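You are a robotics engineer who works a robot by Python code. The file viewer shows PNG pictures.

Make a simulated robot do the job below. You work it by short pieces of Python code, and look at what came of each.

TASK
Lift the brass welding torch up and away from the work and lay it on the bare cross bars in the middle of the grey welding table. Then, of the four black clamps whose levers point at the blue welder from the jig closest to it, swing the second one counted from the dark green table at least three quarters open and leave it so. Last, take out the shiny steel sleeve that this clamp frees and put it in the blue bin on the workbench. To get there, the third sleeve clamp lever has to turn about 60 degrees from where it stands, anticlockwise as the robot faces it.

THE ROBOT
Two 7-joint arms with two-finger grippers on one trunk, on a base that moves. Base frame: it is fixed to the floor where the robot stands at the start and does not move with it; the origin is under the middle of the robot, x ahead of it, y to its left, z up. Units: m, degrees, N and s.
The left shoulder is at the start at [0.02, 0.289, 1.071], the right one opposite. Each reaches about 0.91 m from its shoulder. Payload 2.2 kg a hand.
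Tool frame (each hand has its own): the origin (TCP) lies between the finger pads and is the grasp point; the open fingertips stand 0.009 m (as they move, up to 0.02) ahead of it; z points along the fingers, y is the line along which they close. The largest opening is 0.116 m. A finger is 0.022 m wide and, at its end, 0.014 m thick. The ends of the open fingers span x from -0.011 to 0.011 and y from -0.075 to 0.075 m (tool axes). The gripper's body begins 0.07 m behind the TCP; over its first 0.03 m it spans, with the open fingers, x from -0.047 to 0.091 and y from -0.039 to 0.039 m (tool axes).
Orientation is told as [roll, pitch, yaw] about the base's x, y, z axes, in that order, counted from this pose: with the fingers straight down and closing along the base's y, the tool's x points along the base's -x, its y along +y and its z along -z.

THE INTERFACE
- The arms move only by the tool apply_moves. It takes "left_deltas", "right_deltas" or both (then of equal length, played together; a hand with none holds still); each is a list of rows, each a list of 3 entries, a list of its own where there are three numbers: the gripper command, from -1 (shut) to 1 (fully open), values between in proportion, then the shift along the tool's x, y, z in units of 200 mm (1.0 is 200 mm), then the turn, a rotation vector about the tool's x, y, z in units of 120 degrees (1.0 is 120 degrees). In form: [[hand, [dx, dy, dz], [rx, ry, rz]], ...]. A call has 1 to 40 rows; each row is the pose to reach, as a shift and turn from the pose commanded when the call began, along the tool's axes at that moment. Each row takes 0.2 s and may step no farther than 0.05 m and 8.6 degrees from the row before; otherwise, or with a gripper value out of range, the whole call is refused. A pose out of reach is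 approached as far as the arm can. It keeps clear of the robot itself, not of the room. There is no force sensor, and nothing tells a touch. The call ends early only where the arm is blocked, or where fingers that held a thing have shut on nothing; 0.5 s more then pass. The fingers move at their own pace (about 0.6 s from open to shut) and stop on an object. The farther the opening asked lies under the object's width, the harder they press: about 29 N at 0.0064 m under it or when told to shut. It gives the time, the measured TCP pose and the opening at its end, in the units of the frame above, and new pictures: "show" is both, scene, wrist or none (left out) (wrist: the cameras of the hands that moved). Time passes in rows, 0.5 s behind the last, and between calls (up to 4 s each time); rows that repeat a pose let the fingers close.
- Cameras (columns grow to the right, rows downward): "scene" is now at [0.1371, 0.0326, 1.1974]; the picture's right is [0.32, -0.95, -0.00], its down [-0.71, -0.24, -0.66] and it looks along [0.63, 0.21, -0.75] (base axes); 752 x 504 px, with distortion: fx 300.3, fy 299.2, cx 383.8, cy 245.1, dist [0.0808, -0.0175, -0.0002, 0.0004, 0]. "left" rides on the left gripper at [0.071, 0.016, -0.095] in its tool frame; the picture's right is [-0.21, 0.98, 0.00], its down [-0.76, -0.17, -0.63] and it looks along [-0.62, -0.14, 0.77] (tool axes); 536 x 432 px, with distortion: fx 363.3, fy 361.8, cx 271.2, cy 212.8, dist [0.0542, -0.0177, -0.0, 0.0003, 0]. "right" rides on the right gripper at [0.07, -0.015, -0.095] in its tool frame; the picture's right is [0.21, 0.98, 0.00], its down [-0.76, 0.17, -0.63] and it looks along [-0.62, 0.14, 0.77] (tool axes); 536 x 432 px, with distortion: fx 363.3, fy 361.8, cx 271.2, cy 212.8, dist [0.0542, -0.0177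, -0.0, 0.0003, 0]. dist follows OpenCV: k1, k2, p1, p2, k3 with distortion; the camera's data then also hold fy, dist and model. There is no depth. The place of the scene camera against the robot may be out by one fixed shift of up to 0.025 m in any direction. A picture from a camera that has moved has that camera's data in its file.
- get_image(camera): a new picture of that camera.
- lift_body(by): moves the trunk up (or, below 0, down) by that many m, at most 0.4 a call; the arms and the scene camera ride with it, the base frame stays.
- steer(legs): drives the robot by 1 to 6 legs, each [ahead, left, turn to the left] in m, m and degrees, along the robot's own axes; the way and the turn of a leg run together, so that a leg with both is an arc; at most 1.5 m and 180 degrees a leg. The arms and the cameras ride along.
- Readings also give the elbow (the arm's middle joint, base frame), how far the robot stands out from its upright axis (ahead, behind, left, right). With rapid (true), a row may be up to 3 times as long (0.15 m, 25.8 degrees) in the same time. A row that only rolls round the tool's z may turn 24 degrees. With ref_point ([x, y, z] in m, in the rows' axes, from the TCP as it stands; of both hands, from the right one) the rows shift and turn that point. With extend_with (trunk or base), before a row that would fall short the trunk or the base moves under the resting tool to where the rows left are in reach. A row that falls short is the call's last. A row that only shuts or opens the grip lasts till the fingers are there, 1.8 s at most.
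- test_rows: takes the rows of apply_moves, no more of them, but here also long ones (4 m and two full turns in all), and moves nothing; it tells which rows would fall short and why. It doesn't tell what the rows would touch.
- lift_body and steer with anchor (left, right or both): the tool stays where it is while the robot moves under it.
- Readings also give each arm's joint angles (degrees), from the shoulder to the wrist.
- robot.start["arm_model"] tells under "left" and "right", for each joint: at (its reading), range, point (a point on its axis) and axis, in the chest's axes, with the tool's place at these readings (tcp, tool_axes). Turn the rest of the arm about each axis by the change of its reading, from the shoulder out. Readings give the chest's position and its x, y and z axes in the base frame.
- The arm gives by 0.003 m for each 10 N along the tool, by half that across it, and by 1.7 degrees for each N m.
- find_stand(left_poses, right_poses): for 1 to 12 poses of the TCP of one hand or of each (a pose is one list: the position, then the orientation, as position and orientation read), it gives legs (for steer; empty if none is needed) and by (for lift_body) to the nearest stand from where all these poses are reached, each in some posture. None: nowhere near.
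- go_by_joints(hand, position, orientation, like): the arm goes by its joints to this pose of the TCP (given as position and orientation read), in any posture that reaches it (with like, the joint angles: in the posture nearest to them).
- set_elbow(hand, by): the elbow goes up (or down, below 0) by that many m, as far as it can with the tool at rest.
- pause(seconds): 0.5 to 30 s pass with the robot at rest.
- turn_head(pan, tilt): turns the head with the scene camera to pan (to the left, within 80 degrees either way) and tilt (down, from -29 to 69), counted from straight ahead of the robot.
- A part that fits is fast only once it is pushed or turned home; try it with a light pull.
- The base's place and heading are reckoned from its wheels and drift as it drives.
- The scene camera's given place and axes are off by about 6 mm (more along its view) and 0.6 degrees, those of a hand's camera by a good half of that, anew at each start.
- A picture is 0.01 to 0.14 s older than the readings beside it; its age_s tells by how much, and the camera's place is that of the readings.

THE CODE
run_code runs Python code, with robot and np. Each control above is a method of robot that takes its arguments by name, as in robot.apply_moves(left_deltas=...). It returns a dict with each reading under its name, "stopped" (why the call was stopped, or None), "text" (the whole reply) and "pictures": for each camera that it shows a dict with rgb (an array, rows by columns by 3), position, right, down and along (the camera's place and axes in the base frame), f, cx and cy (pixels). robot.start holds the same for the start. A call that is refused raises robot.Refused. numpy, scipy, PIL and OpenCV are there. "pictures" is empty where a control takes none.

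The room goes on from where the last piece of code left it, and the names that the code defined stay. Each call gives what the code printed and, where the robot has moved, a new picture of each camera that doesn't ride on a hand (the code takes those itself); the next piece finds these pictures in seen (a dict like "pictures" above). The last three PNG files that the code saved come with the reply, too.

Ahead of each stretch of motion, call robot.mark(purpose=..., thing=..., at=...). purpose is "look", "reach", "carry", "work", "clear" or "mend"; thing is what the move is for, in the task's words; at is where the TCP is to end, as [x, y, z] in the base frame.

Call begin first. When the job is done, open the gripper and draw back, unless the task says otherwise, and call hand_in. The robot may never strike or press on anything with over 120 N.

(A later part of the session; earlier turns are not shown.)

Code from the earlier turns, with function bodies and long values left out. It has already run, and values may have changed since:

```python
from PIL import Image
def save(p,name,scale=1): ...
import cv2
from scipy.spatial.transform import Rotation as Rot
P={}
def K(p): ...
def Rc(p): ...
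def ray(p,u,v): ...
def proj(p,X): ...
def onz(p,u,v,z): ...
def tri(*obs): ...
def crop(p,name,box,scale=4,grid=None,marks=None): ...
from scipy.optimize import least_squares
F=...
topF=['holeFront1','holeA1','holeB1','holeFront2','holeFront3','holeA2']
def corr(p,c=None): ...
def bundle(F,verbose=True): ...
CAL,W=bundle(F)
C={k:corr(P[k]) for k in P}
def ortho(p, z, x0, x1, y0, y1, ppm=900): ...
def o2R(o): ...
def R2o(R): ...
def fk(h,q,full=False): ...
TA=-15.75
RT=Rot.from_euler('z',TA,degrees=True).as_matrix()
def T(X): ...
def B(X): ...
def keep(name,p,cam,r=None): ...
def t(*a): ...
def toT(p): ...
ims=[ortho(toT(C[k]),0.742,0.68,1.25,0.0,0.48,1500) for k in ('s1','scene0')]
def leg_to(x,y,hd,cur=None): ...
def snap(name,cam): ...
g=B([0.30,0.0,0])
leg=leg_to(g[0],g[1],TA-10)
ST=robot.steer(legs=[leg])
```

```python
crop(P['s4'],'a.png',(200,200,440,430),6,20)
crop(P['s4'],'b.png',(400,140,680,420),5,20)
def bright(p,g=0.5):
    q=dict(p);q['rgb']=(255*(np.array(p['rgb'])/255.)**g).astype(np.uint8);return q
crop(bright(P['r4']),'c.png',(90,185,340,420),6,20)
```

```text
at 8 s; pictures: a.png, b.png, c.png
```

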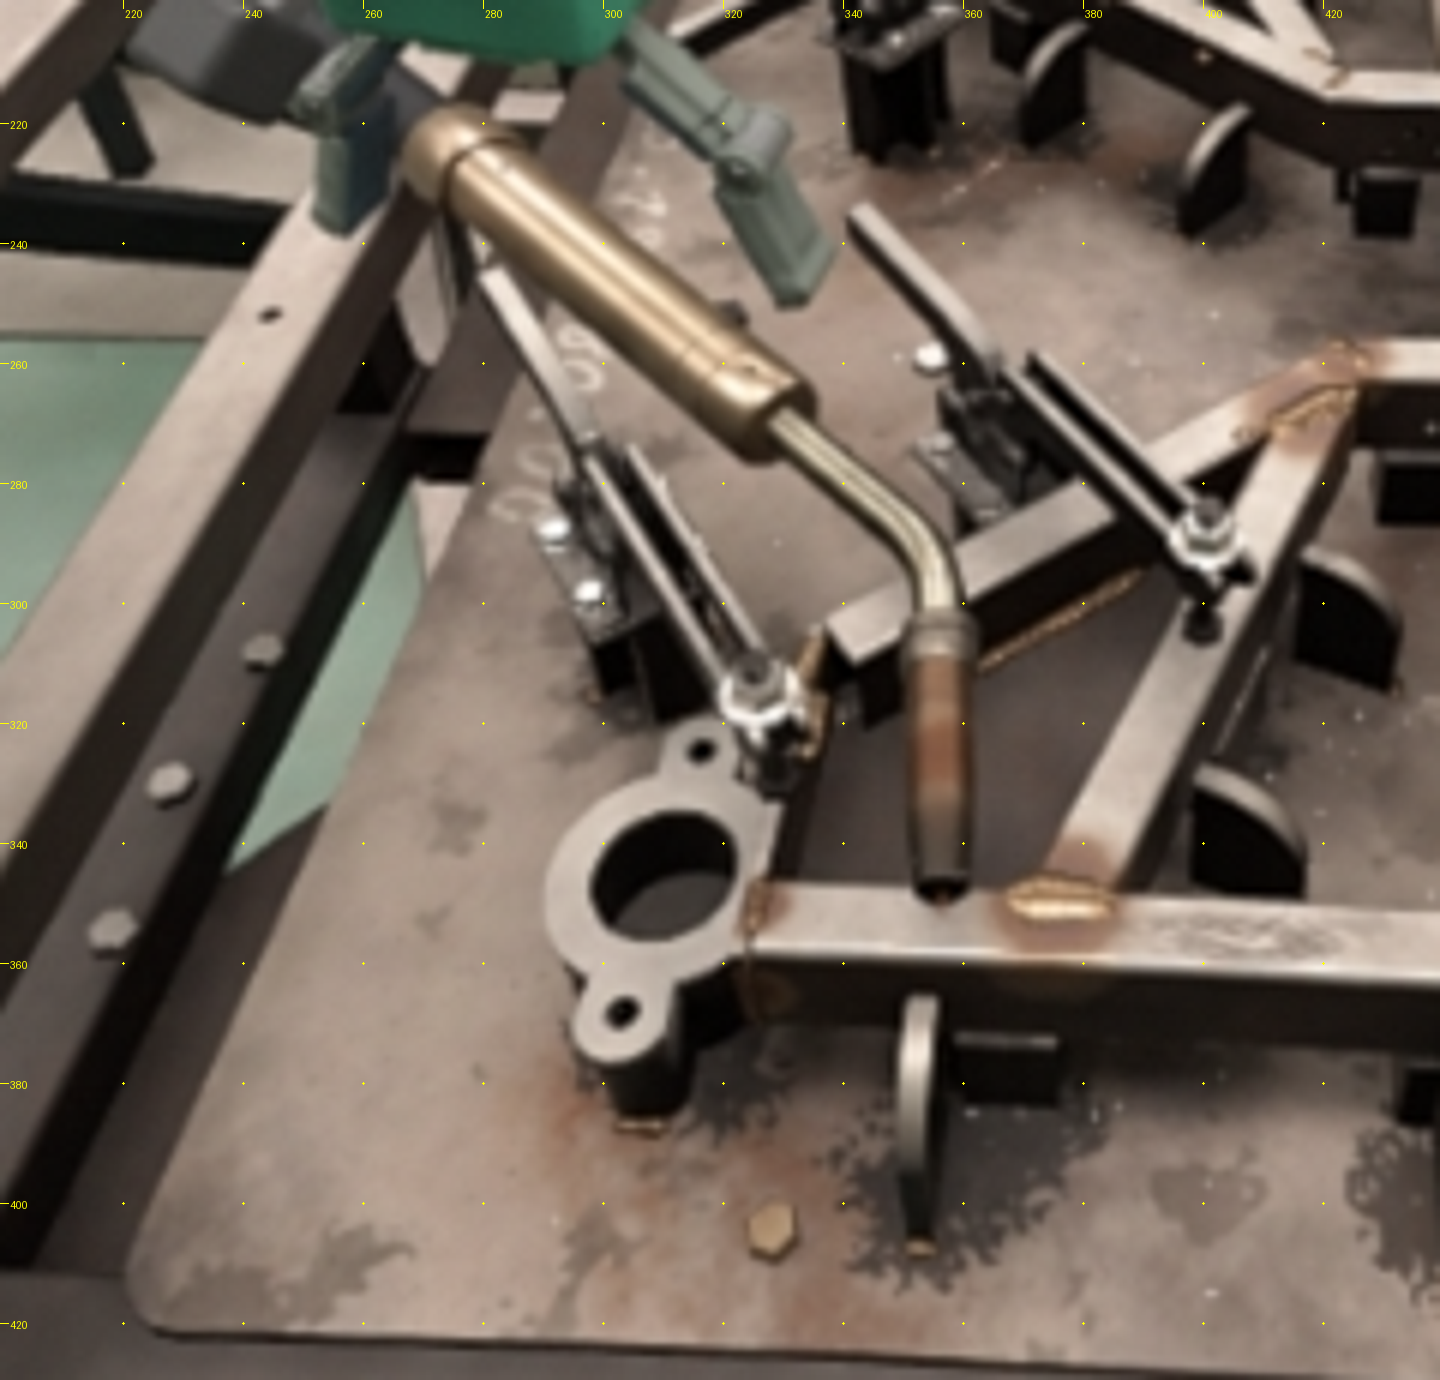

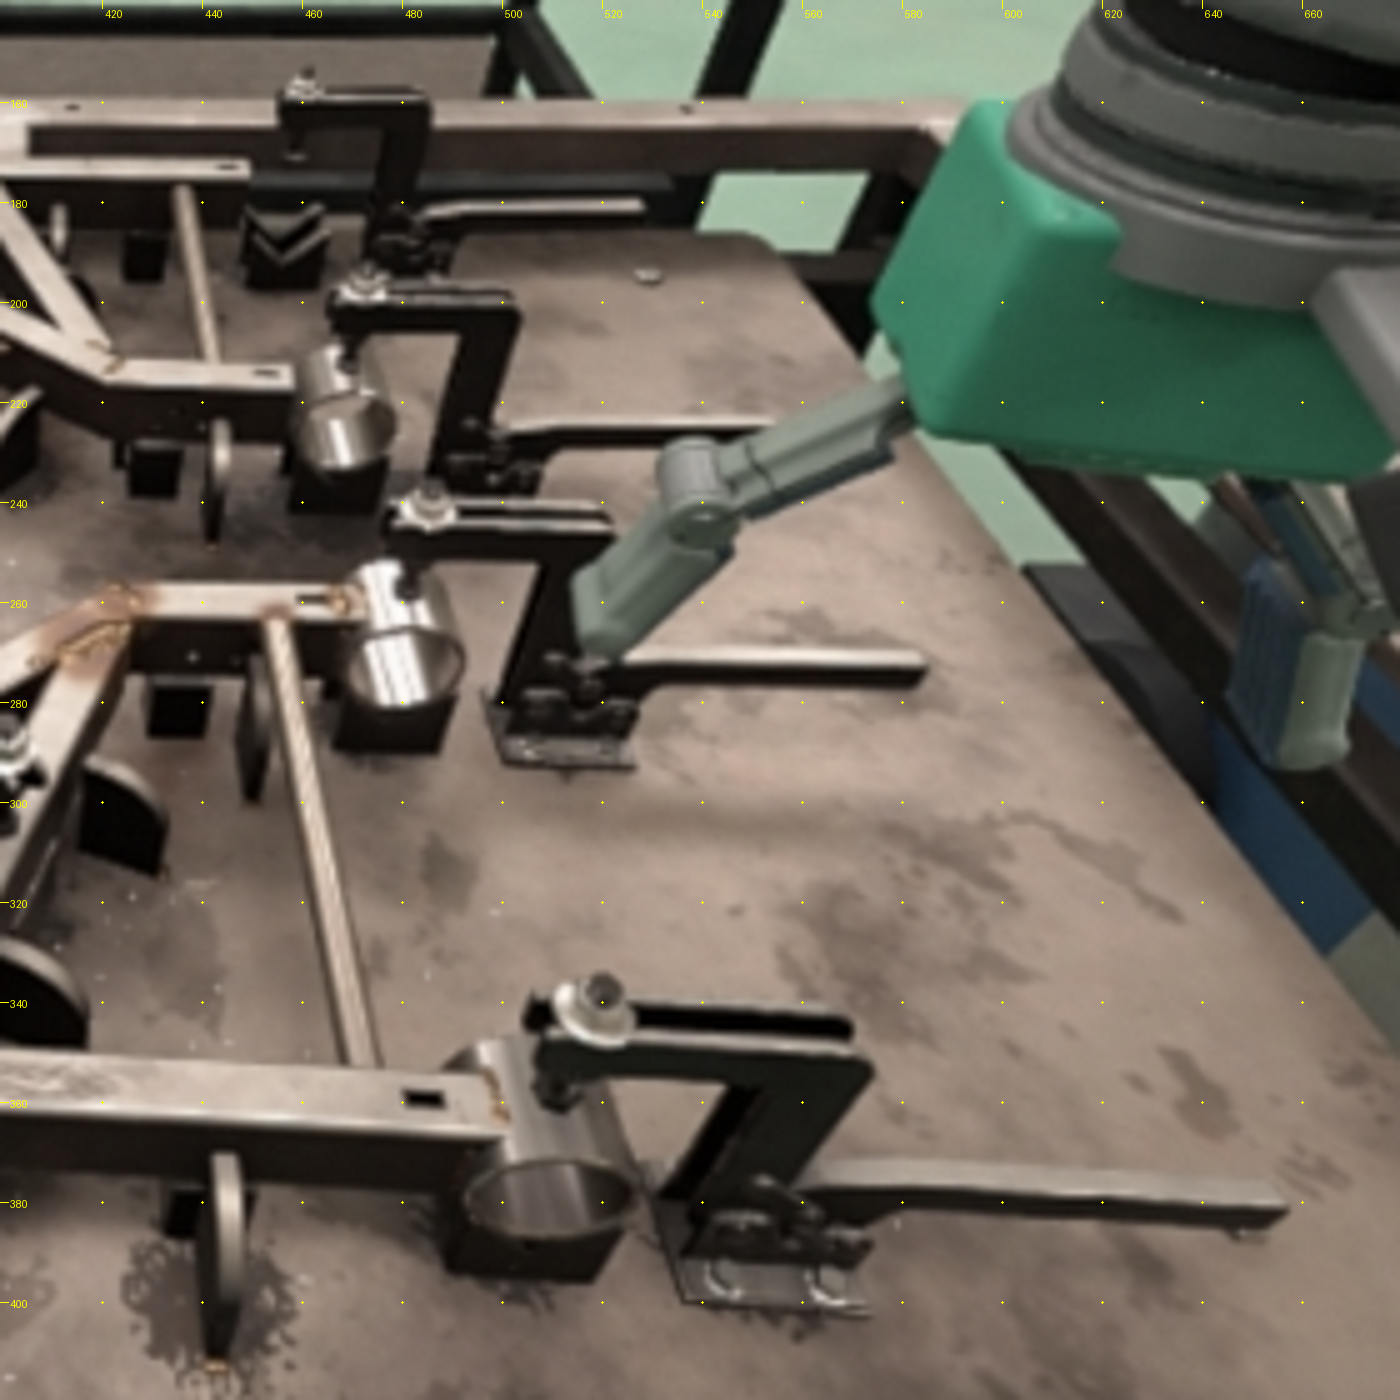

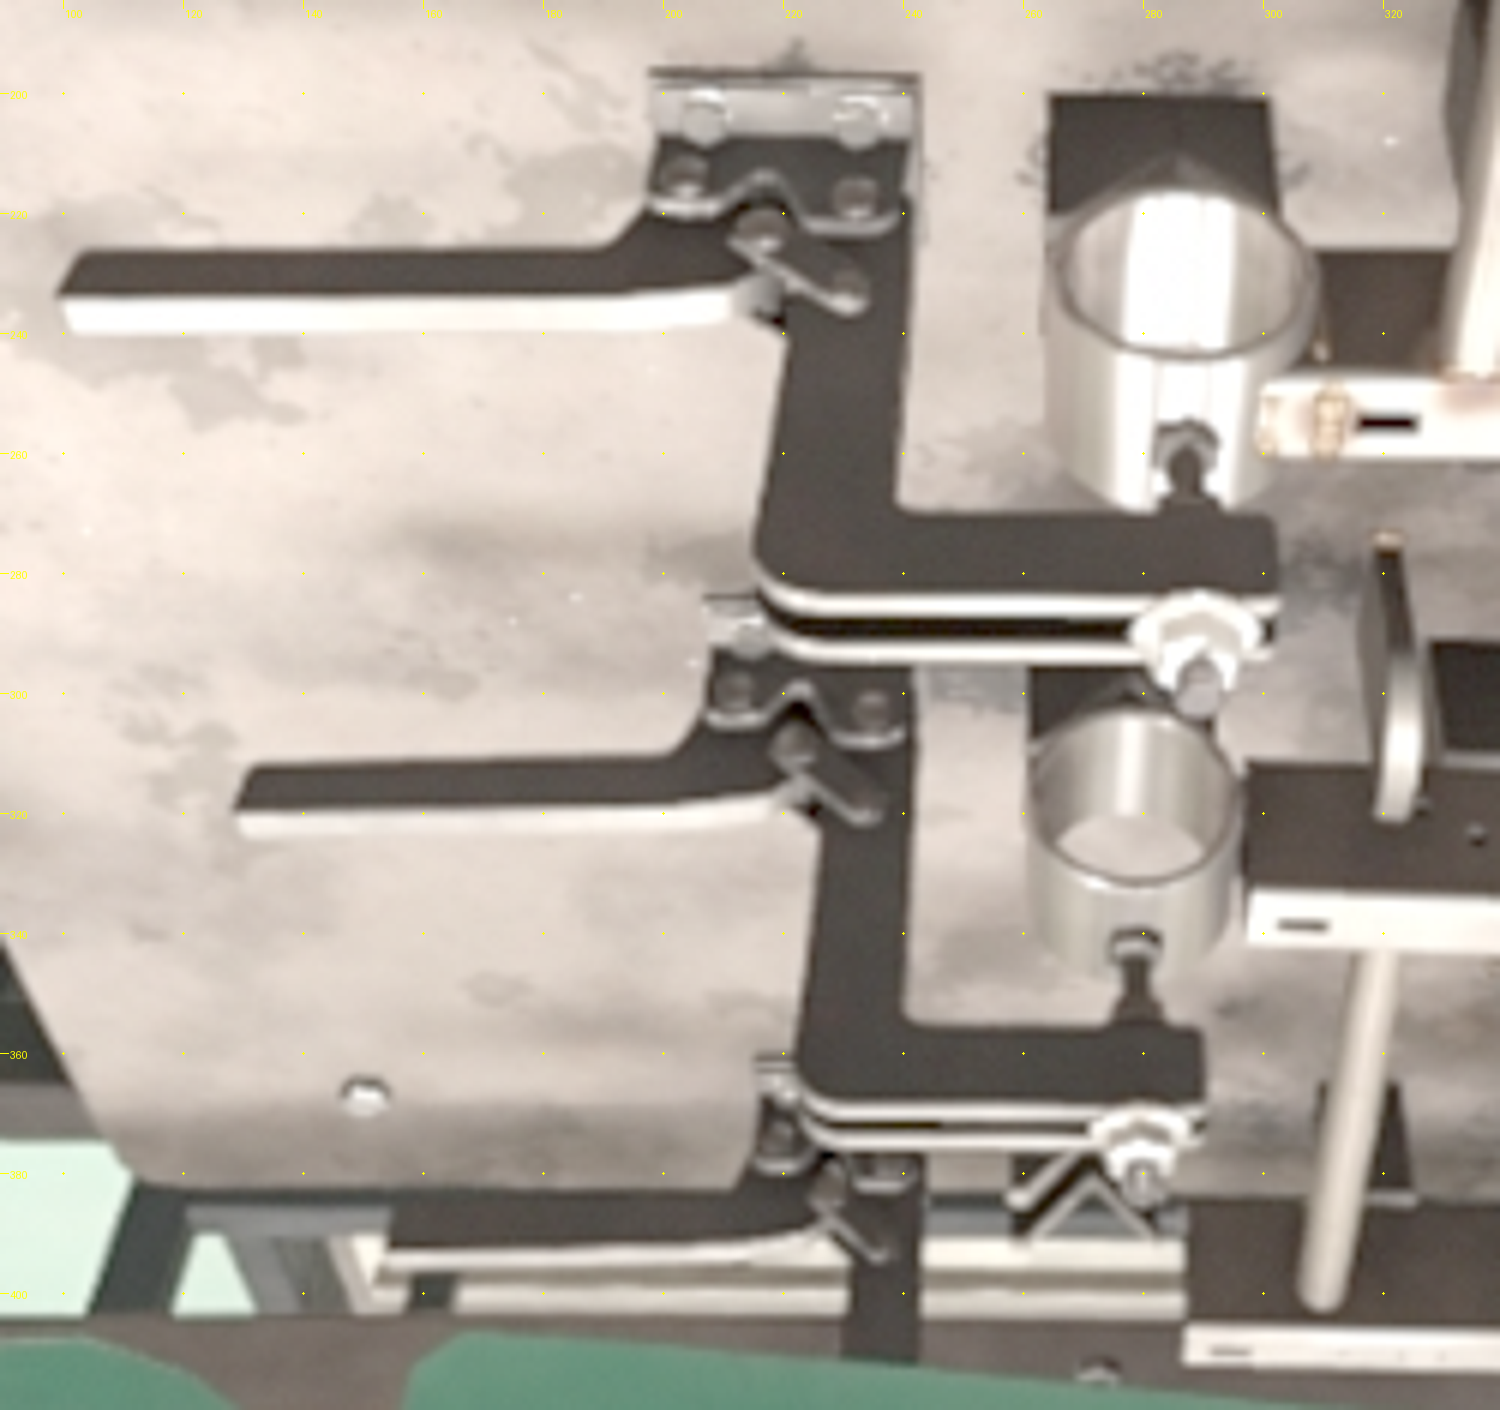

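```python
STAND=1
for k in P: P[k]['stand']=1 if k in('s4','l4','r4') else 0
def add(n,*o): F.setdefault(n,[]); F[n]=[x for x in F[n] if x[0] not in [y[0] for y in o]]+list(o)
add('holeA1',('s4',146,410),('s2',250.7,154.3));add('holeA2',('s4',244.4,251.9),('s2',289.9,66.6),('s3',402.2,378.6))
add('holeFront1',('s2',139.3,210.6));add('holeFront2',('s2',352.7,226.7));add('holeFront3',('s2',547.8,240.6))
add('ear1',('s4',303.2,368.2),('s2',350.7,147),('s3',453.5,492.4));add('ear2',('s4',316.5,324.5),('s2',357,123),('s3',461.9,456.8))
add('bolt1',('s4',218.2,354.3));add('bolt2',('s4',227.8,329.7));add('bolt3',('s4',243.2,307.8))
add('nut',('s4',328.2,404.3));add('tack1',('s4',352.8,407.3));add('tack2',('s4',442.8,412.6));add('tack3',('r4',335.5,179.3))
add('cb1',('s4',297.8,298),('l4',316.6,44));add('cb2',('s4',291.8,287.5),('l4',357,69.6))
add('dot',('s4',324.2,261),('l4',291.8,184.5));add('levertip',('s4',282,244.3),('l4',454,185.5))
add('tip',('s4',356.2,347.5));add('neck',('s4',329.5,269.3))
add('pb',('s4',354.7,258.5),('l4',291.6,223),('s3',490.3,411.5))
add('levertip2',('s4',343,233.6),('l4',298.3,274),('scene0',553,136.3),('right0',190.8,393))
add('spin2',('s4',400.8,284.6),('r4',514.3,193.8),('right0',129.3,324))
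add('slot1',('s4',484.3,359.1),('r4',355.8,37.8),('s2',487,137.4));add('slot2',('r4',320.7,255));add('slot3',('s4',452.8,214),('r4',306.5,338.6),('l4',140.3,373.5))
add('slot4',('s4',445,172.8),('r4',294.6,409.7))
add('pb2',('s4',529.3,194.3),('r4',150.3,367.3),('s2',555.5,31),('s1',330.2,241))
add('sp1',('s4',520,337.5),('r4',310.8,66.5));add('sp2',('s4',486,237),('r4',289.2,299.3));add('sp3',('s4',473.5,193.5),('r4',280,382))
add('spat',('s4',400.2,208.8),('r4',394.3,347.7),('l4',249.5,358.2),('scene0',613.8,136.3),('right0',91,392))
add('lev1',('s4',657.3,381.6),('r4',14.5,15.3));add('lev2',('s4',585.3,272.8),('r4',99,233.8))
add('vb2a',('s4',466.3,289.7),('r4',301,200.4));add('vb2b',('s4',487.3,290),('r4',264.2,199.8))
add('tackq',('r4',320.8,274.3),('l4',149.5,296.7));add('tackr',('r4',395.6,290),('l4',242,289.3))
SO={0:np.zeros(6),1:np.zeros(6)};SC={0:np.zeros(3),1:np.array([0.2785,-0.0767,0])};PN={}
def corr(p,c=None,so=None,pn=None):
    c=CAL if c is None else c
    s=p.get('stand',0); so=SO.get(s,np.zeros(6)) if so is None else so
    pn=PN.get(p.get('name'),np.zeros(6)) if pn is None else pn
    i={'scene':0,'left':6,'right':12}[p['cam']]
    R=Rc(p); U,_,Vt=np.linalg.svd(R); R=U@Vt
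    pos=np.array(p['position'])+R@(c[i:i+3]+pn[:3])
    if p['cam']=='scene': pos=pos+cv2.Rodrigues(np.array([0,0,np.radians(p['hd'])]))[0]@c[18:21]
    R2=R@cv2.Rodrigues(c[i+3:i+6]+pn[3:])[0]
    Rs=cv2.Rodrigues(np.array(so[3:6]))[0]
    pos=Rs@(pos-SC[s])+SC[s]+so[:3];R2=Rs@R2
    q=dict(p); q['position']=pos;q['right'],q['down'],q['along']=R2.T
    return q
def keep(name,p,cam):
    p=dict(p);p['cam']=cam;p['hd']=ST['robot x, y, heading'][2];p['stand']=STAND;p['name']=name;P[name]=p;C[name]=corr(p);return C[name]
for k in P:P[k]['name']=k
from scipy.sparse import lil_matrix
def bundle(verbose=True):
    global CAL,W
    names=[n for n in F if len(F[n])>1]
    pics=sorted(set(k for n in names for k,_,_ in F[n])); st=sorted(set(P[k]['stand'] for k in pics)-{0})
    X0=np.array([tri(*[(corr(P[k]),u,v) for k,u,v in F[n]])[0] for n in names])
    sig=np.array([.004,.004,.006]+[np.radians(.45)]*3+([.002,.002,.003]+[np.radians(.25)]*3)*2+[.012]*3)
    sigs=np.array([.03,.03,.001,.001,.001,.04]);sigp=np.array([.0006]*3+[np.radians(.08)]*3)
    a=22;b=a+6*len(st);d=b+6*len(pics)
    obs={k:[(i,u,v) for i,n in enumerate(names) for kk,u,v in F[n] if kk==k] for k in pics}
    idx={k:[o[0] for o in obs[k]] for k in pics};uv={k:np.array([o[1:] for o in obs[k]]) for k in pics}
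    ti=[i for i,n in enumerate(names) if n in topF];fi=[i for i,n in enumerate(names) if n.startswith('fl')]
    def res(x):
        c=x[:21];S=x[a:b].reshape(-1,6);N=x[b:d].reshape(-1,6);X=x[d:].reshape(-1,3)
        o=[c/sig,(S/sigs).ravel(),(N/sigp).ravel(),(X[ti,2]-x[21])/.001,X[fi,2]/.004]
        for j,k in enumerate(pics):
            s=P[k]['stand'];q=corr(P[k],c,S[st.index(s)] if s else np.zeros(6),N[j])
            o.append(((proj(q,X[idx[k]])-uv[k])/0.5).ravel())
        return np.concatenate(o)
    x0=np.r_[CAL,0.723,np.concatenate([SO[s] for s in st]),np.concatenate([PN.get(k,np.zeros(6)) for k in pics]),X0.ravel()]
    s=least_squares(res,x0,loss='soft_l1',f_scale=2,x_scale=0.01,max_nfev=15)
    x=s.x;CAL=x[:21]
    for j,q in enumerate(st):SO[q]=x[a+6*j:a+6*j+6]
    for j,k in enumerate(pics):PN[k]=x[b+6*j:b+6*j+6]
    W=dict(zip(names,x[d:].reshape(-1,3)))
    for k in P:C[k]=corr(P[k])
    print('cost',s.cost,'zt',x[21]);
    for i,n in zip((0,6,12),('scene','left','right')): print(n,(CAL[i:i+3]*1000).round(1),np.degrees(CAL[i+3:i+6]).round(2))
    print('shift',CAL[18:]*1000)
    for q in st:print('stand',q,SO[q][:3]*1000,np.degrees(SO[q][3:]))
    for n in names:
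        e=[np.linalg.norm(proj(C[k],W[n])[0]-[u,v]).round(1) for k,u,v in F[n]]
        if verbose is True or (verbose and n in verbose) or max(e)>1.5: print(n,T(W[n]).round(4),e)
import time;t0=time.time();bundle();print(time.time()-t0)
```

```text
cost 84.67191883147976 zt 0.7228147067863258
scene [ 3.   0.4 -5.5] [-0.17  0.21  0.7 ]
left [-1.2 -1.3 -2.8] [-0.01 -0.3  -0.24]
right [ 0.8 -1.3 -1.3] [-0.19 -0.03  0.31]
shift [-3.216  -0.2558 -6.1178]
stand 1 [ 3.8771 -1.3993  0.4052] [0.0207 0.0295 0.361 ]
holeFront1 [0.4499 0.5091 0.7218] [0.3, 0.1, 0.4]
holeA1 [0.6208 0.3548 0.7242] [0.1, 1.3, 0.7, 0.3]
holeB1 [0.6257 0.565  0.7223] [0.6, 0.1]
holeFront2 [0.447  0.1069 0.7232] [0.4, 0.4, 0.4]
holeFront3 [ 0.4452 -0.245   0.7227] [0.1, 0.4, 0.4]
holeA2 [0.9732 0.3554 0.723 ] [0.3, 0.2, 0.5, 0.5, 0.4, 0.1]
ear1 [0.7017 0.1499 0.6931] [0.1, 0.3, 0.1, 0.2, 0.1, 0.1]
ear2 [0.7922 0.1467 0.6928] [0.1, 0.3, 0.1, 0.3, 0.4]
tip [0.7142 0.0538 0.7421] [0.4, 0.6, 0.2, 0.4]
neck [0.8935 0.1337 0.7474] [0.1, 0.3, 1.3, 0.7]
dot [0.9085 0.1444 0.7598] [1.3, 0.3, 0.4, 0.5, 0.6]
levertip [0.947  0.248  0.7699] [0.3, 0.3, 0.4, 0.9, 0.2]
bolt1 [0.7525 0.3422 0.6428] [0.1, 0.2, 0.2]
bolt2 [0.8096 0.3494 0.6421] [0.1, 0.3, 0.2, 0.2]
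bolt3 [0.8675 0.34   0.6424] [0.1, 0.3, 0.3, 0.1]
weldA_l [0.4734 0.3777 0.7174] [0.1, 0.1]
weldA_r [0.4708 0.3336 0.7226] [0.1, 0.1]
weldB_r [0.4729 0.5434 0.7203] [0.3, 0.1]
nut [0.6618 0.1028 0.6486] [0.4, 0.3, 0.2, 0.4, 0.5]
stoolhole [0.5972 0.24   0.5968] [0.3, 0.4, 0.4]
cb1 [0.8367 0.1911 0.7188] [2.0, 0.4, 0.2, 0.2, 0.4]
cb2 [0.8645 0.212  0.7176] [2.4, 1.0, 0.5, 0.7, 0.7]
tab1 [0.5862 0.0206 0.724 ] [0.4, 0.6, 0.7]
tab2 [ 0.5887 -0.013   0.7201] [0.5, 0.3, 0.2]
tack1 [0.6568 0.0584 0.6501] [0.4, 0.6, 0.4, 0.6]
tack2 [ 0.6533 -0.0949  0.6539] [0.8, 0.6, 0.6, 0.6]
tack3 [ 0.9033 -0.1402  0.6442] [0.5, 0.4, 0.5]
slot1 [ 0.7114 -0.162   0.7299] [0.2, 0.2, 0.7, 0.2, 0.4]
slot2 [ 0.9593 -0.1632  0.7279] [0.5, 0.3, 0.5]
fl1 [ 0.5645 -0.1718 -0.0013] [0.5, 0.3]
fl2 [ 0.6011 -0.1811  0.0003] [0.4, 0.2]
pb [1.0271 0.1011 0.6566] [0.5, 0.3, 0.7]
levertip2 [0.9926 0.1166 0.769 ] [0.5, 0.5, 0.7, 0.2]
spin2 [ 0.819  -0.0202  0.7877] [0.1, 0.1, 0.2]
slot3 [ 1.1389 -0.1663  0.7301] [0.0, 0.2, 0.2]
slot4 [ 1.3789 -0.1708  0.7329] [0.1, 0.2]
pb2 [ 1.3349 -0.4504  0.6741] [1.4, 1.7, 0.8, 0.2]
sp1 [ 0.7138 -0.2026  0.793 ] [0.4, 0.2]
sp2 [ 0.9578 -0.2044  0.7956] [0.2, 0.1]
sp3 [ 1.1325 -0.2084  0.8   ] [0.2, 0.1]
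spat [ 1.1768 -0.0205  0.7201] [0.2, 0.3, 0.5, 0.4, 1.0]
lev1 [ 0.7114 -0.4461  0.6892] [0.5, 0.2]
lev2 [ 0.9488 -0.4375  0.7047] [0.4, 0.3]
vb2a [ 0.9361 -0.1835  0.6467] [0.1, 0.1]
vb2b [ 0.9366 -0.2336  0.6464] [0.3, 0.1]
tackq [ 1.0851 -0.1409  0.6479] [0.2, 0.1]
tackr [ 1.123  -0.0115  0.6473] [0.1, 0.1]
1.8082480430603027
at 8 s; pictures: none, as the robot has not moved
```

```python
E={'l4':[(287,142),(340,158.5),(400,177.5),(470,201),(272,189),(325,205),(400,228),(472,250)],
's4':[(277,236.5),(300,256.3),(323,275.5),(287,226.5),(310,245),(333,263.5)],
'right0':[(238,343.5),(260,371),(218,360),(240,385),(264,413)],
's1':[(90,315.5),(155,326.5),(150,342.5),(110,336.5)]}
def hres(x):
    c=np.array([x[0],0.2,x[1]]);a=np.array([np.cos(x[2]),np.sin(x[2]),x[3]]);a/=np.linalg.norm(a)
    n1=np.cross([0,0,1],a);n1/=np.linalg.norm(n1);n2=np.cross(a,n1)
    o_=[]
    for k in E:
        for u,v in E[k]:
            o,d=ray(toT(C[k]),u,v);n=np.cross(a,d);n/=np.linalg.norm(n)
            o_.append(abs(n@(o-c))-np.hypot(x[4]*(n@n1),x[5]*(n@n2)))
    return np.array(o_)*1000
s=least_squares(hres,[0.955,0.742,0.84,0,0.018,0.02],x_scale=0.01);x=s.x;print(x,np.degrees(x[2]),s.fun.round(1))
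HA=np.array([np.cos(x[2]),np.sin(x[2]),x[3]]);HA/=np.linalg.norm(HA);HN=np.cross([0,0,1],HA);HN/=np.linalg.norm(HN);HU=np.cross(HA,HN)
c=np.array([x[0],0.2,x[1]]);H0=c+HA*((T(W['neck'])-c)@HA);print(H0)
def Hc(X): return np.array([HA,HN,HU])@(np.array(X)-H0)
for n in ('neck','tip','dot','levertip','levertip2','cb1','cb2'): print(n,Hc(T(W[n])))
X,e=t(('l4',334,214),('s4',321.5,250.5),('s3',466,391),('right0',226,373));print('trigger',Hc(X),e)
X,e=t(('l4',117.5,79),('s4',356,304.5),('right0',205.5,308));print('nozzle base',X,Hc(X),e)
X,e=t(('s4',325.6,311.3),('right0',251,324.7),('s3',479,434),('s2',368,95.5));print('spindle',X,Hc(X),e)
print('tcp',T(ST['left_position']),Hc(T(ST['left_position'])))
mk=[H0+HA*s_+HU*x[5] for s_ in np.arange(0,0.4,0.02)]
crop(P['s4'],'a.png',(240,200,380,300),9,20,proj(C['s4'],B(mk)))
crop(P['s1'],'b.png',(0,270,240,380),6,20,proj(C['s1'],B(mk)))
```

```text
[0.9598 0.7395 0.8197 0.0019 0.0175 0.0205] 46.9661278592305 [-0.1  0.5  0.8 -0.2  0.9  1.2  1.9  2.7 -0.4 -0.2 -1.2 -0.9 -1.3 -1.4
 -0.   2.5  0.2 -1.1 -2.3  1.3 -1.1 -1.3 -0.3]
[0.8959 0.1315 0.7393]
neck [0.     0.0032 0.0081]
tip [-0.1807  0.0798  0.0031]
dot [ 0.0181 -0.0004  0.0205]
levertip [0.1201 0.0422 0.0304]
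levertip2 [ 0.0552 -0.0809  0.0296]
cb1 [ 0.0032  0.0839 -0.0205]
cb2 [ 0.0374  0.0779 -0.0218]
trigger [ 0.0686 -0.0281  0.0011] [0.001, 0.0022, 0.0002, 0.0015]
nozzle base [0.802  0.0655 0.7461] [-0.1123  0.0236  0.007 ] [0.004, 0.0009, 0.0032]
spindle [0.7527 0.108  0.7907] [-0.1148  0.0886  0.0516] [0.0009, 0.0013, 0.0009, 0.0012]
tcp [0.8302 0.1615 0.8823] [-0.0226  0.0685  0.1431]
at 8 s; pictures: a.png, b.png
```

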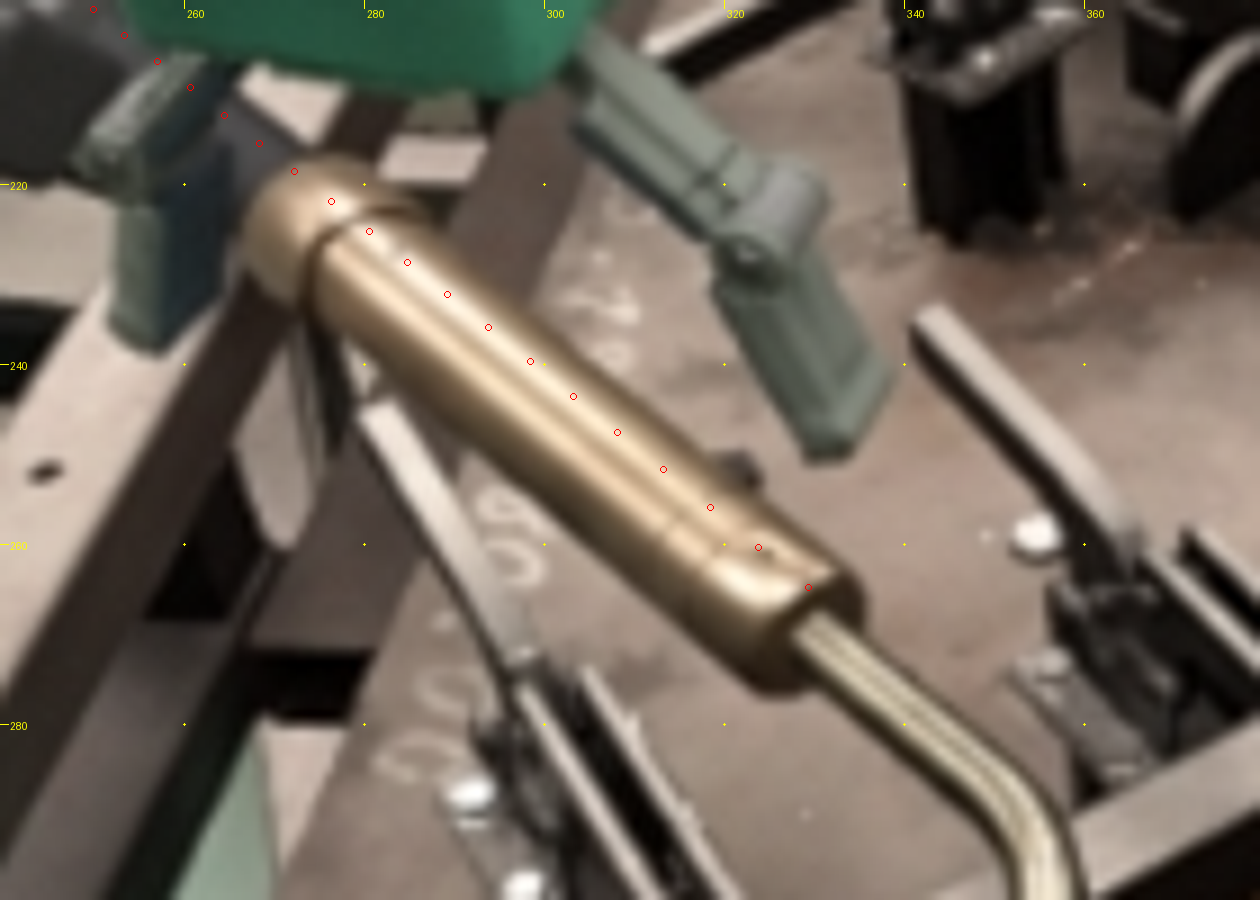

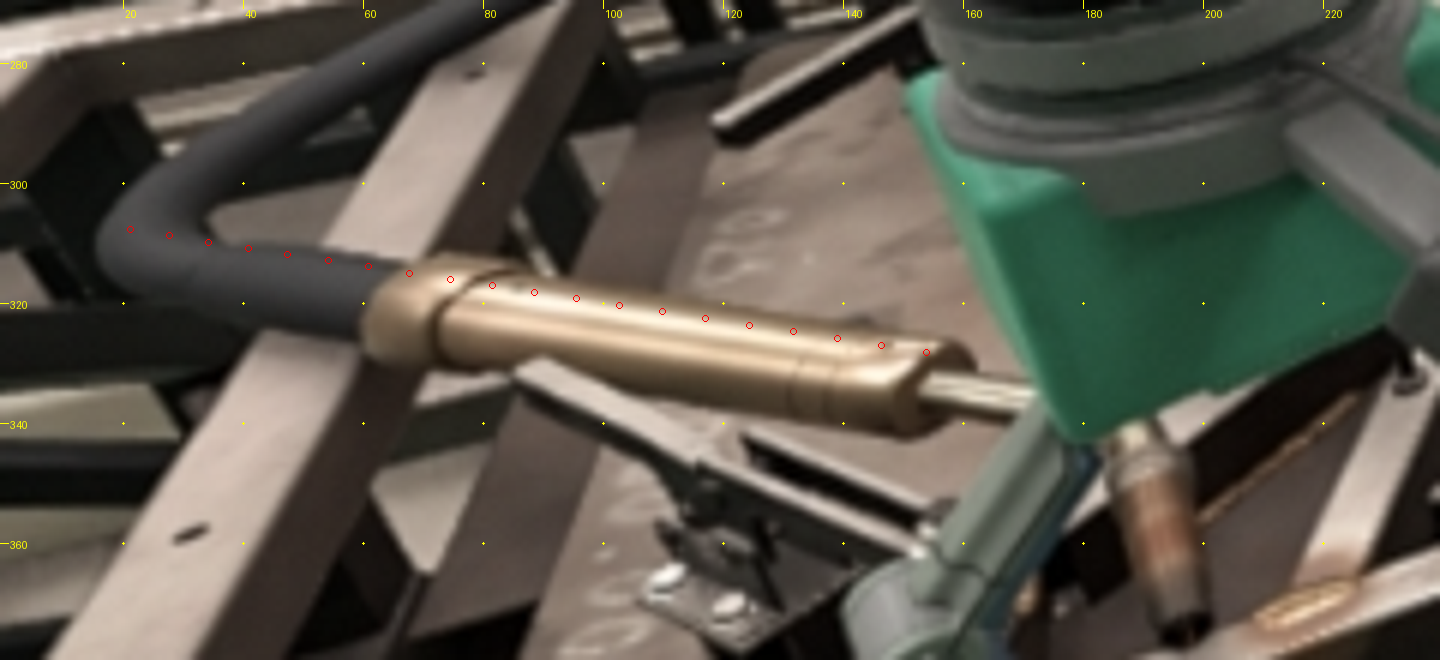

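```python
from scipy.interpolate import interp1d, PchipInterpolator
from scipy.spatial.transform import Slerp
def dens(pts,n=200):
    pts=np.array(pts,float);d=np.r_[0,np.cumsum(np.linalg.norm(np.diff(pts,axis=0),axis=1))]
    return PchipInterpolator(d,pts)(np.linspace(0,d[-1],n))
h3=dens([(405,340),(412,331.5),(430,325),(450,319.5),(470,311),(485,298),(496,282),(506,259),(519,215),(531,150),(546,70),(559,0)])
for u,v in [(308,162),(335,145),(352,112),(360,60),(366,0)]:
    b=min((tri((C['s4'],u,v),(C['s3'],*q)) for q in h3),key=lambda z:z[1][0]);print(T(b[0]),b[1])
# world(table frame) <-> odometry frame of the current stand
def Rs(): return cv2.Rodrigues(np.array(SO[STAND][3:6]))[0]
def t2o(X,R=None):
    p=Rs().T@(B(X)-SC[STAND]-SO[STAND][:3])+SC[STAND]
    return p if R is None else (p,Rs().T@RT@R)
def o2t(p,R=None):
    X=T(Rs()@(np.array(p)-SC[STAND])+SC[STAND]+SO[STAND][:3])
    return X if R is None else (X,RT.T@Rs()@R)
def meas(h): return o2t(ST[h+'_position'],o2R(ST[h+'_orientation']))
CMD={};GR={'left':1.0,'right':1.0}
def cmd(h): return CMD[h] if h in CMD else (np.array(ST[h+'_position']),o2R(ST[h+'_orientation']))
def gv(w): return float(np.clip(2*w/0.116-1,-1,1))
def path(h,wps,step=0.035,astep=7,blend=0.0,ease=True):
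    # wps: (pos,R,grip) in the table frame -> list of poses, one per row
    p0,R0_=o2t(*cmd(h)); K_=[(p0,R0_,GR[h])]+[(np.array(p,float),R,g) for p,R,g in wps]
    L=[max(np.linalg.norm(b[0]-a[0])/step,np.degrees(Rot.from_matrix(a[1].T@b[1]).magnitude())/astep,1e-3) for a,b in zip(K_,K_[1:])]
    s=np.r_[0,np.cumsum(L)];n=int(np.ceil(s[-1]+(1.5 if ease else 0)))
    w=np.ones(n)
    if ease and n>3: w[0]=w[-1]=0.45;w[1]=w[-2]=0.85
    tt=np.minimum(np.cumsum(w)/w.sum()*s[-1],s[-1])
    f=interp1d(s,np.array([k[0] for k in K_]),axis=0);sl=Slerp(s,Rot.from_matrix([k[1] for k in K_]))
    out=[]
    for x in tt:
        b=min(blend,x,s[-1]-x); xs=np.clip(np.linspace(x-b,x+b,15),0,s[-1])
        out.append((f(xs).mean(0),sl(xs).mean().as_matrix(),float(np.interp(x,s,[k[2] for k in K_]))))
    return out
def rows(h,poses):
    p0,R0_=cmd(h);o=[]
    for p,R,g in poses:
        p,R=t2o(p,R)
        o.append([float(g),(R0_.T@(p-p0)/0.2).tolist(),(np.degrees(Rot.from_matrix(R0_.T@R).as_rotvec())/120).tolist()])
    return o
def test(h,poses): 
    r=robot.test_rows(**{h+'_deltas':rows(h,poses)});print(len(poses),'rows:',r['text']);return r
def go(h,poses,other=None,**kw):
    global ST
    d={h:poses}
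    if other is not None: d['left' if h=='right' else 'right']=other
    r=robot.apply_moves(**{k+'_deltas':rows(k,v) for k,v in d.items()},**kw);ST=r
    extra=[l for l in r['text'].split('\n') if l.split(':')[0] not in robot.start]
    for k,v in d.items():
        if r['stopped'] or any('short' in l for l in extra): CMD.pop(k,None)
        else: CMD[k]=t2o(*v[-1][:2])
        GR[k]=v[-1][2]
        p,R=meas(k);print(k,'at',p,'err',(p-v[-1][0]),'rot err',np.degrees(Rot.from_matrix(v[-1][1].T@R).as_rotvec()).round(1),'open',r[k+'_opening'],r[k+'_joint angles'],'elbow',o2t(r[k+'_elbow']))
    print('stopped',r['stopped'],extra,'chest',o2t(r['chest position']));return r
def Ry(yaw,lean=0,roll=0): return o2R([roll,-lean,yaw])
HY=47.0
Rg=Ry(HY,8);G=H0+HA*0.149+np.array([0,0,0.002])
pre=G-Rg[:,2]*0.075
pp=path('left',[(pre,Rg,gv(0.075))])
test('left',pp+[(G,Rg,0),(G+[0,0,0.13],Rg,0),(np.array([0.99,0.494,0.87]),Ry(37,8),0),(np.array([0.99,0.494,0.742]),Ry(37,8),0)])
print(G,pre)
```

```text
[1.4329 0.3066 0.7424] [0.0025, 0.0025]
[1.7591 0.2716 0.6688] [0.0003, 0.0003]
[1.337  0.1225 0.9384] [0.0013, 0.0013]
[1.2099 0.0776 1.0803] [0.001, 0.001]
[1.1647 0.0555 1.1798] [0.0001, 0.0001]
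14 rows: every row is in reach
[0.9975 0.2404 0.7416] [0.9904 0.2328 0.8158]
at 8 s; pictures: scene
```

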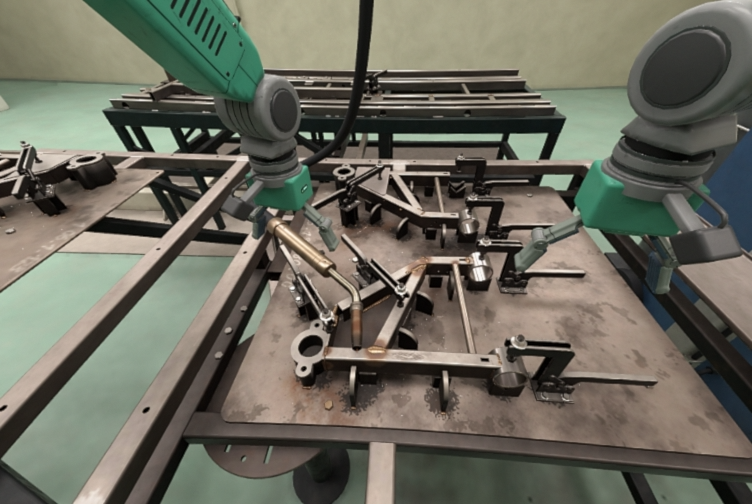

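```python
robot.mark(purpose="reach",thing="brass welding torch",at=t2o(G).tolist())
go('left',pp)
snap('l5','left');snap('s5','scene')
mk=[H0+HA*s_+HN*l for s_ in (0.1,0.138,0.149,0.16,0.215) for l in (-0.0375,-0.019,0,0.019,0.0375)]+[T(W['levertip'])]
crop(P['l5'],'a.png',(0,0,536,432),2.6,20,proj(C['l5'],B(mk)))
crop(P['s5'],'b.png',(180,110,380,300),6,20)
```

```text
left at [0.991  0.2325 0.819 ] err [ 0.0006 -0.0003  0.0032] rot err [ 0.   0.  -0.2] open 0.0729 [119.9, -2.5, -12.6, 72.6, 8.4, -43.3, 48.7] elbow [0.6925 0.2018 1.2253]
stopped None ["left joints allow a turn about the tool's z of: [260.0, -150.0]"] chest [ 0.2995 -0.0042  1.0692]
at 12 s; pictures: scene, a.png, b.png
```

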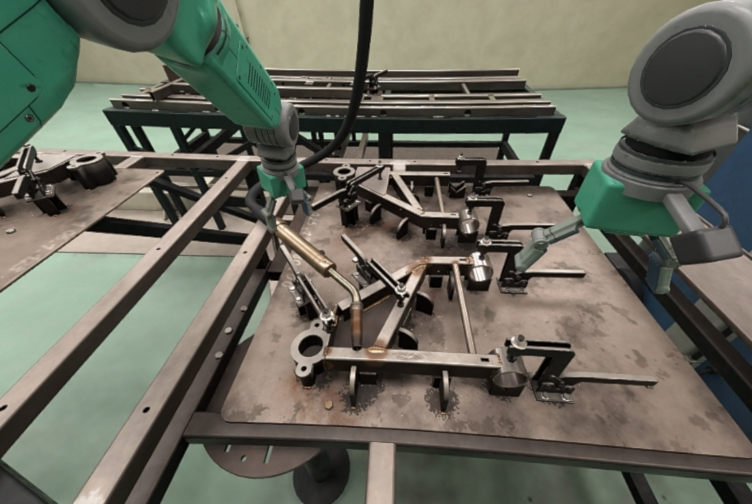

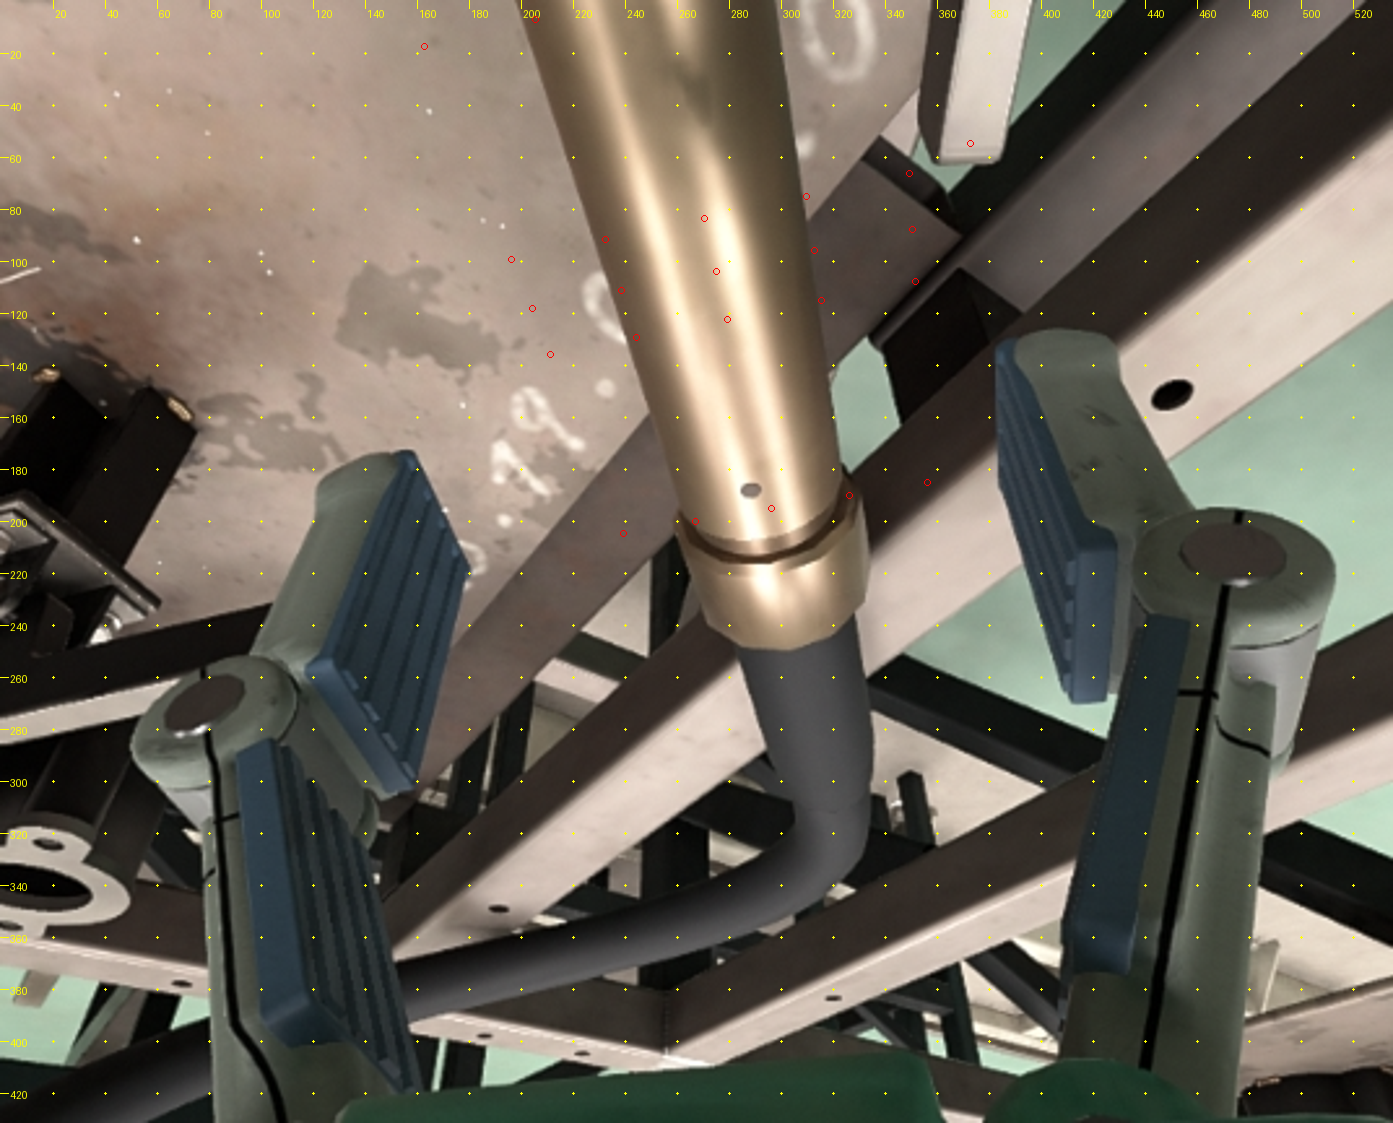

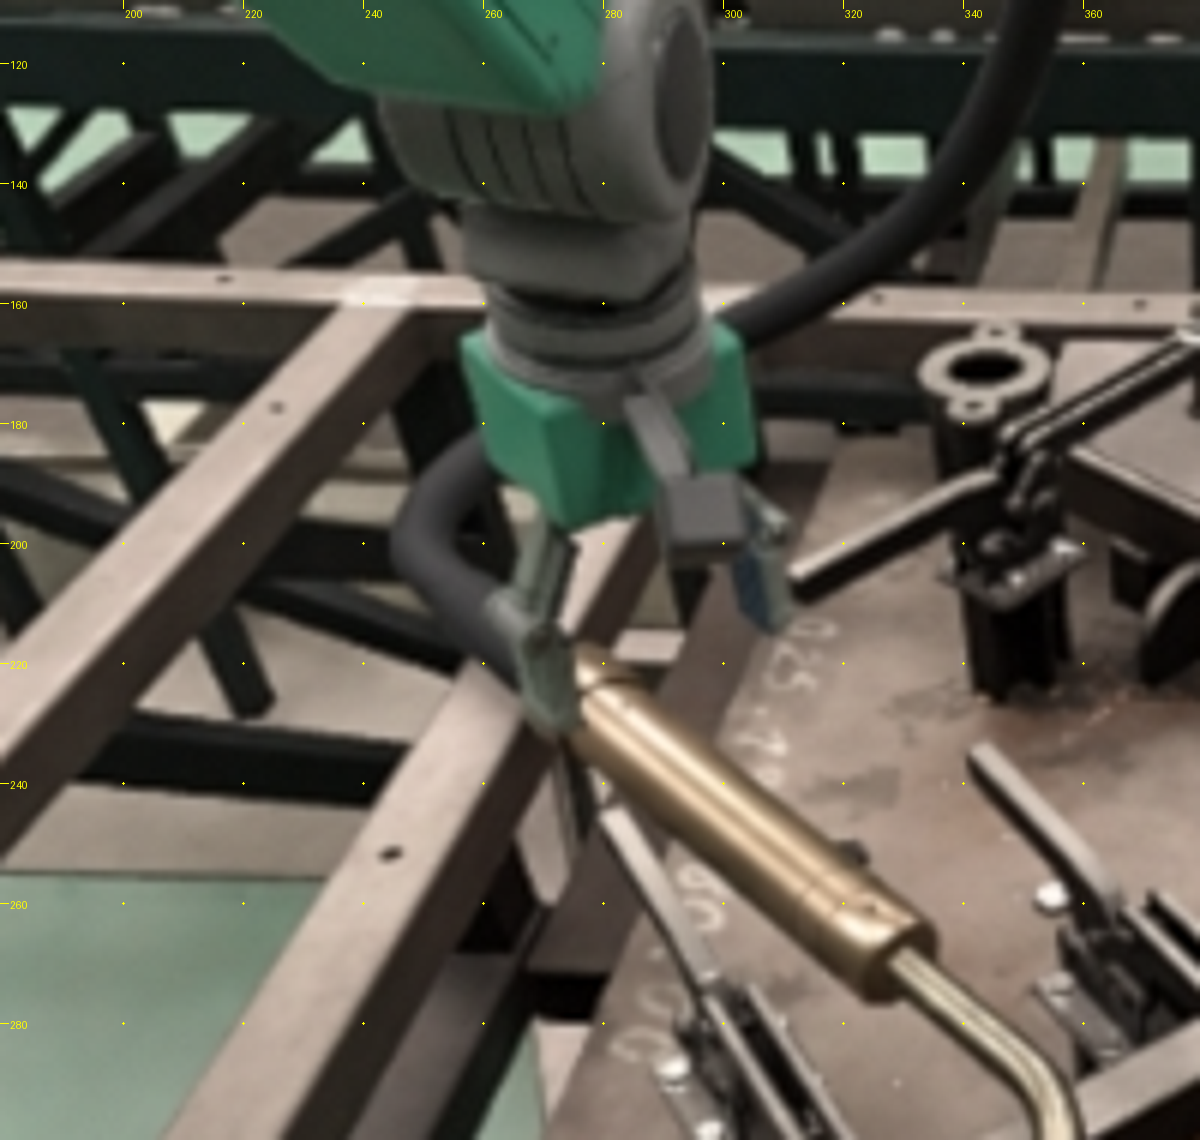

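```python
def toolcam(name,h,st=None):
    st=ST if st is None else st
    p,R=o2t(st[h+'_position'],o2R(st[h+'_orientation']));q=toT(C[name])
    for k in('right','down','along'):q[k]=R.T@q[k]
    q['position']=R.T@(q['position']-p);return q
def sym(q,a,b):
    o1,d1=ray(q,*a);o2,d2=ray(q,*b);m=np.array([1,-1,1]);o2=o2*m;d2=d2*m
    t_=np.linalg.lstsq(np.c_[d1,-d2],o2-o1,rcond=None)[0];return ((o1+d1*t_[0]+o2+d2*t_[1])/2).round(4),np.linalg.norm(o1+d1*t_[0]-o2-d2*t_[1]).round(4)
q=toolcam('l5','left');print(q['position'])
print('cap',sym(q,(474,212),(78,270.5)))
print('tip',sym(q,(383,131),(159,173.5)))
print('padrear',sym(q,(414,211),(128,256)))
print('pad2 a',sym(q,(438,237),(104,284)),'pad2 b',sym(q,(412,366),(119,391)))
X,e=t(('l5',370.5,61),('l4',454,185.5),('s4',282,244.3));print(Hc(X),e)
r=robot.get_image(camera='left');print(r['text'])
```

```text
[ 0.0727  0.0162 -0.097 ]
cap (array([ 0.0142,  0.0477, -0.0343]), 0.0006)
tip (array([0.0124, 0.0387, 0.0113]), 0.0001)
padrear (array([ 0.0122,  0.0369, -0.0291]), 0.0)
pad2 a (array([ 0.0138,  0.0385, -0.0399]), 0.0005) pad2 b (array([ 0.0124,  0.0258, -0.066 ]), 0.0008)
[0.122  0.0409 0.029 ] [0.0011, 0.0009, 0.0013]
taken
at 12 s; pictures: none, as the robot has not moved
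```

```python
G=H0+HA*0.151-HN*0.001;G[2]=0.7375
pp=path('left',[(G,Rg,gv(0.066))],step=0.025)
go('left',pp+[(G,Rg,-1)])
snap('l6','left');snap('s6','scene');ST6=ST
crop(P['l6'],'a.png',(0,0,536,432),2,20)
crop(P['s6'],'b.png',(200,150,400,370),6,20)
```

```text
left at [0.9984 0.2427 0.7406] err [-0.0012  0.0016  0.0031] rot err [-0.   0.  -0.1] open 0.0355 [109.9, -0.9, -12.5, 66.5, 8.6, -39.3, 48.8] elbow [0.7148 0.2092 1.1649]
stopped None ["left joints allow a turn about the tool's z of: [260.0, -150.0]"] chest [ 0.2996 -0.0042  1.0692]
at 15 s; pictures: scene, a.png, b.png
```

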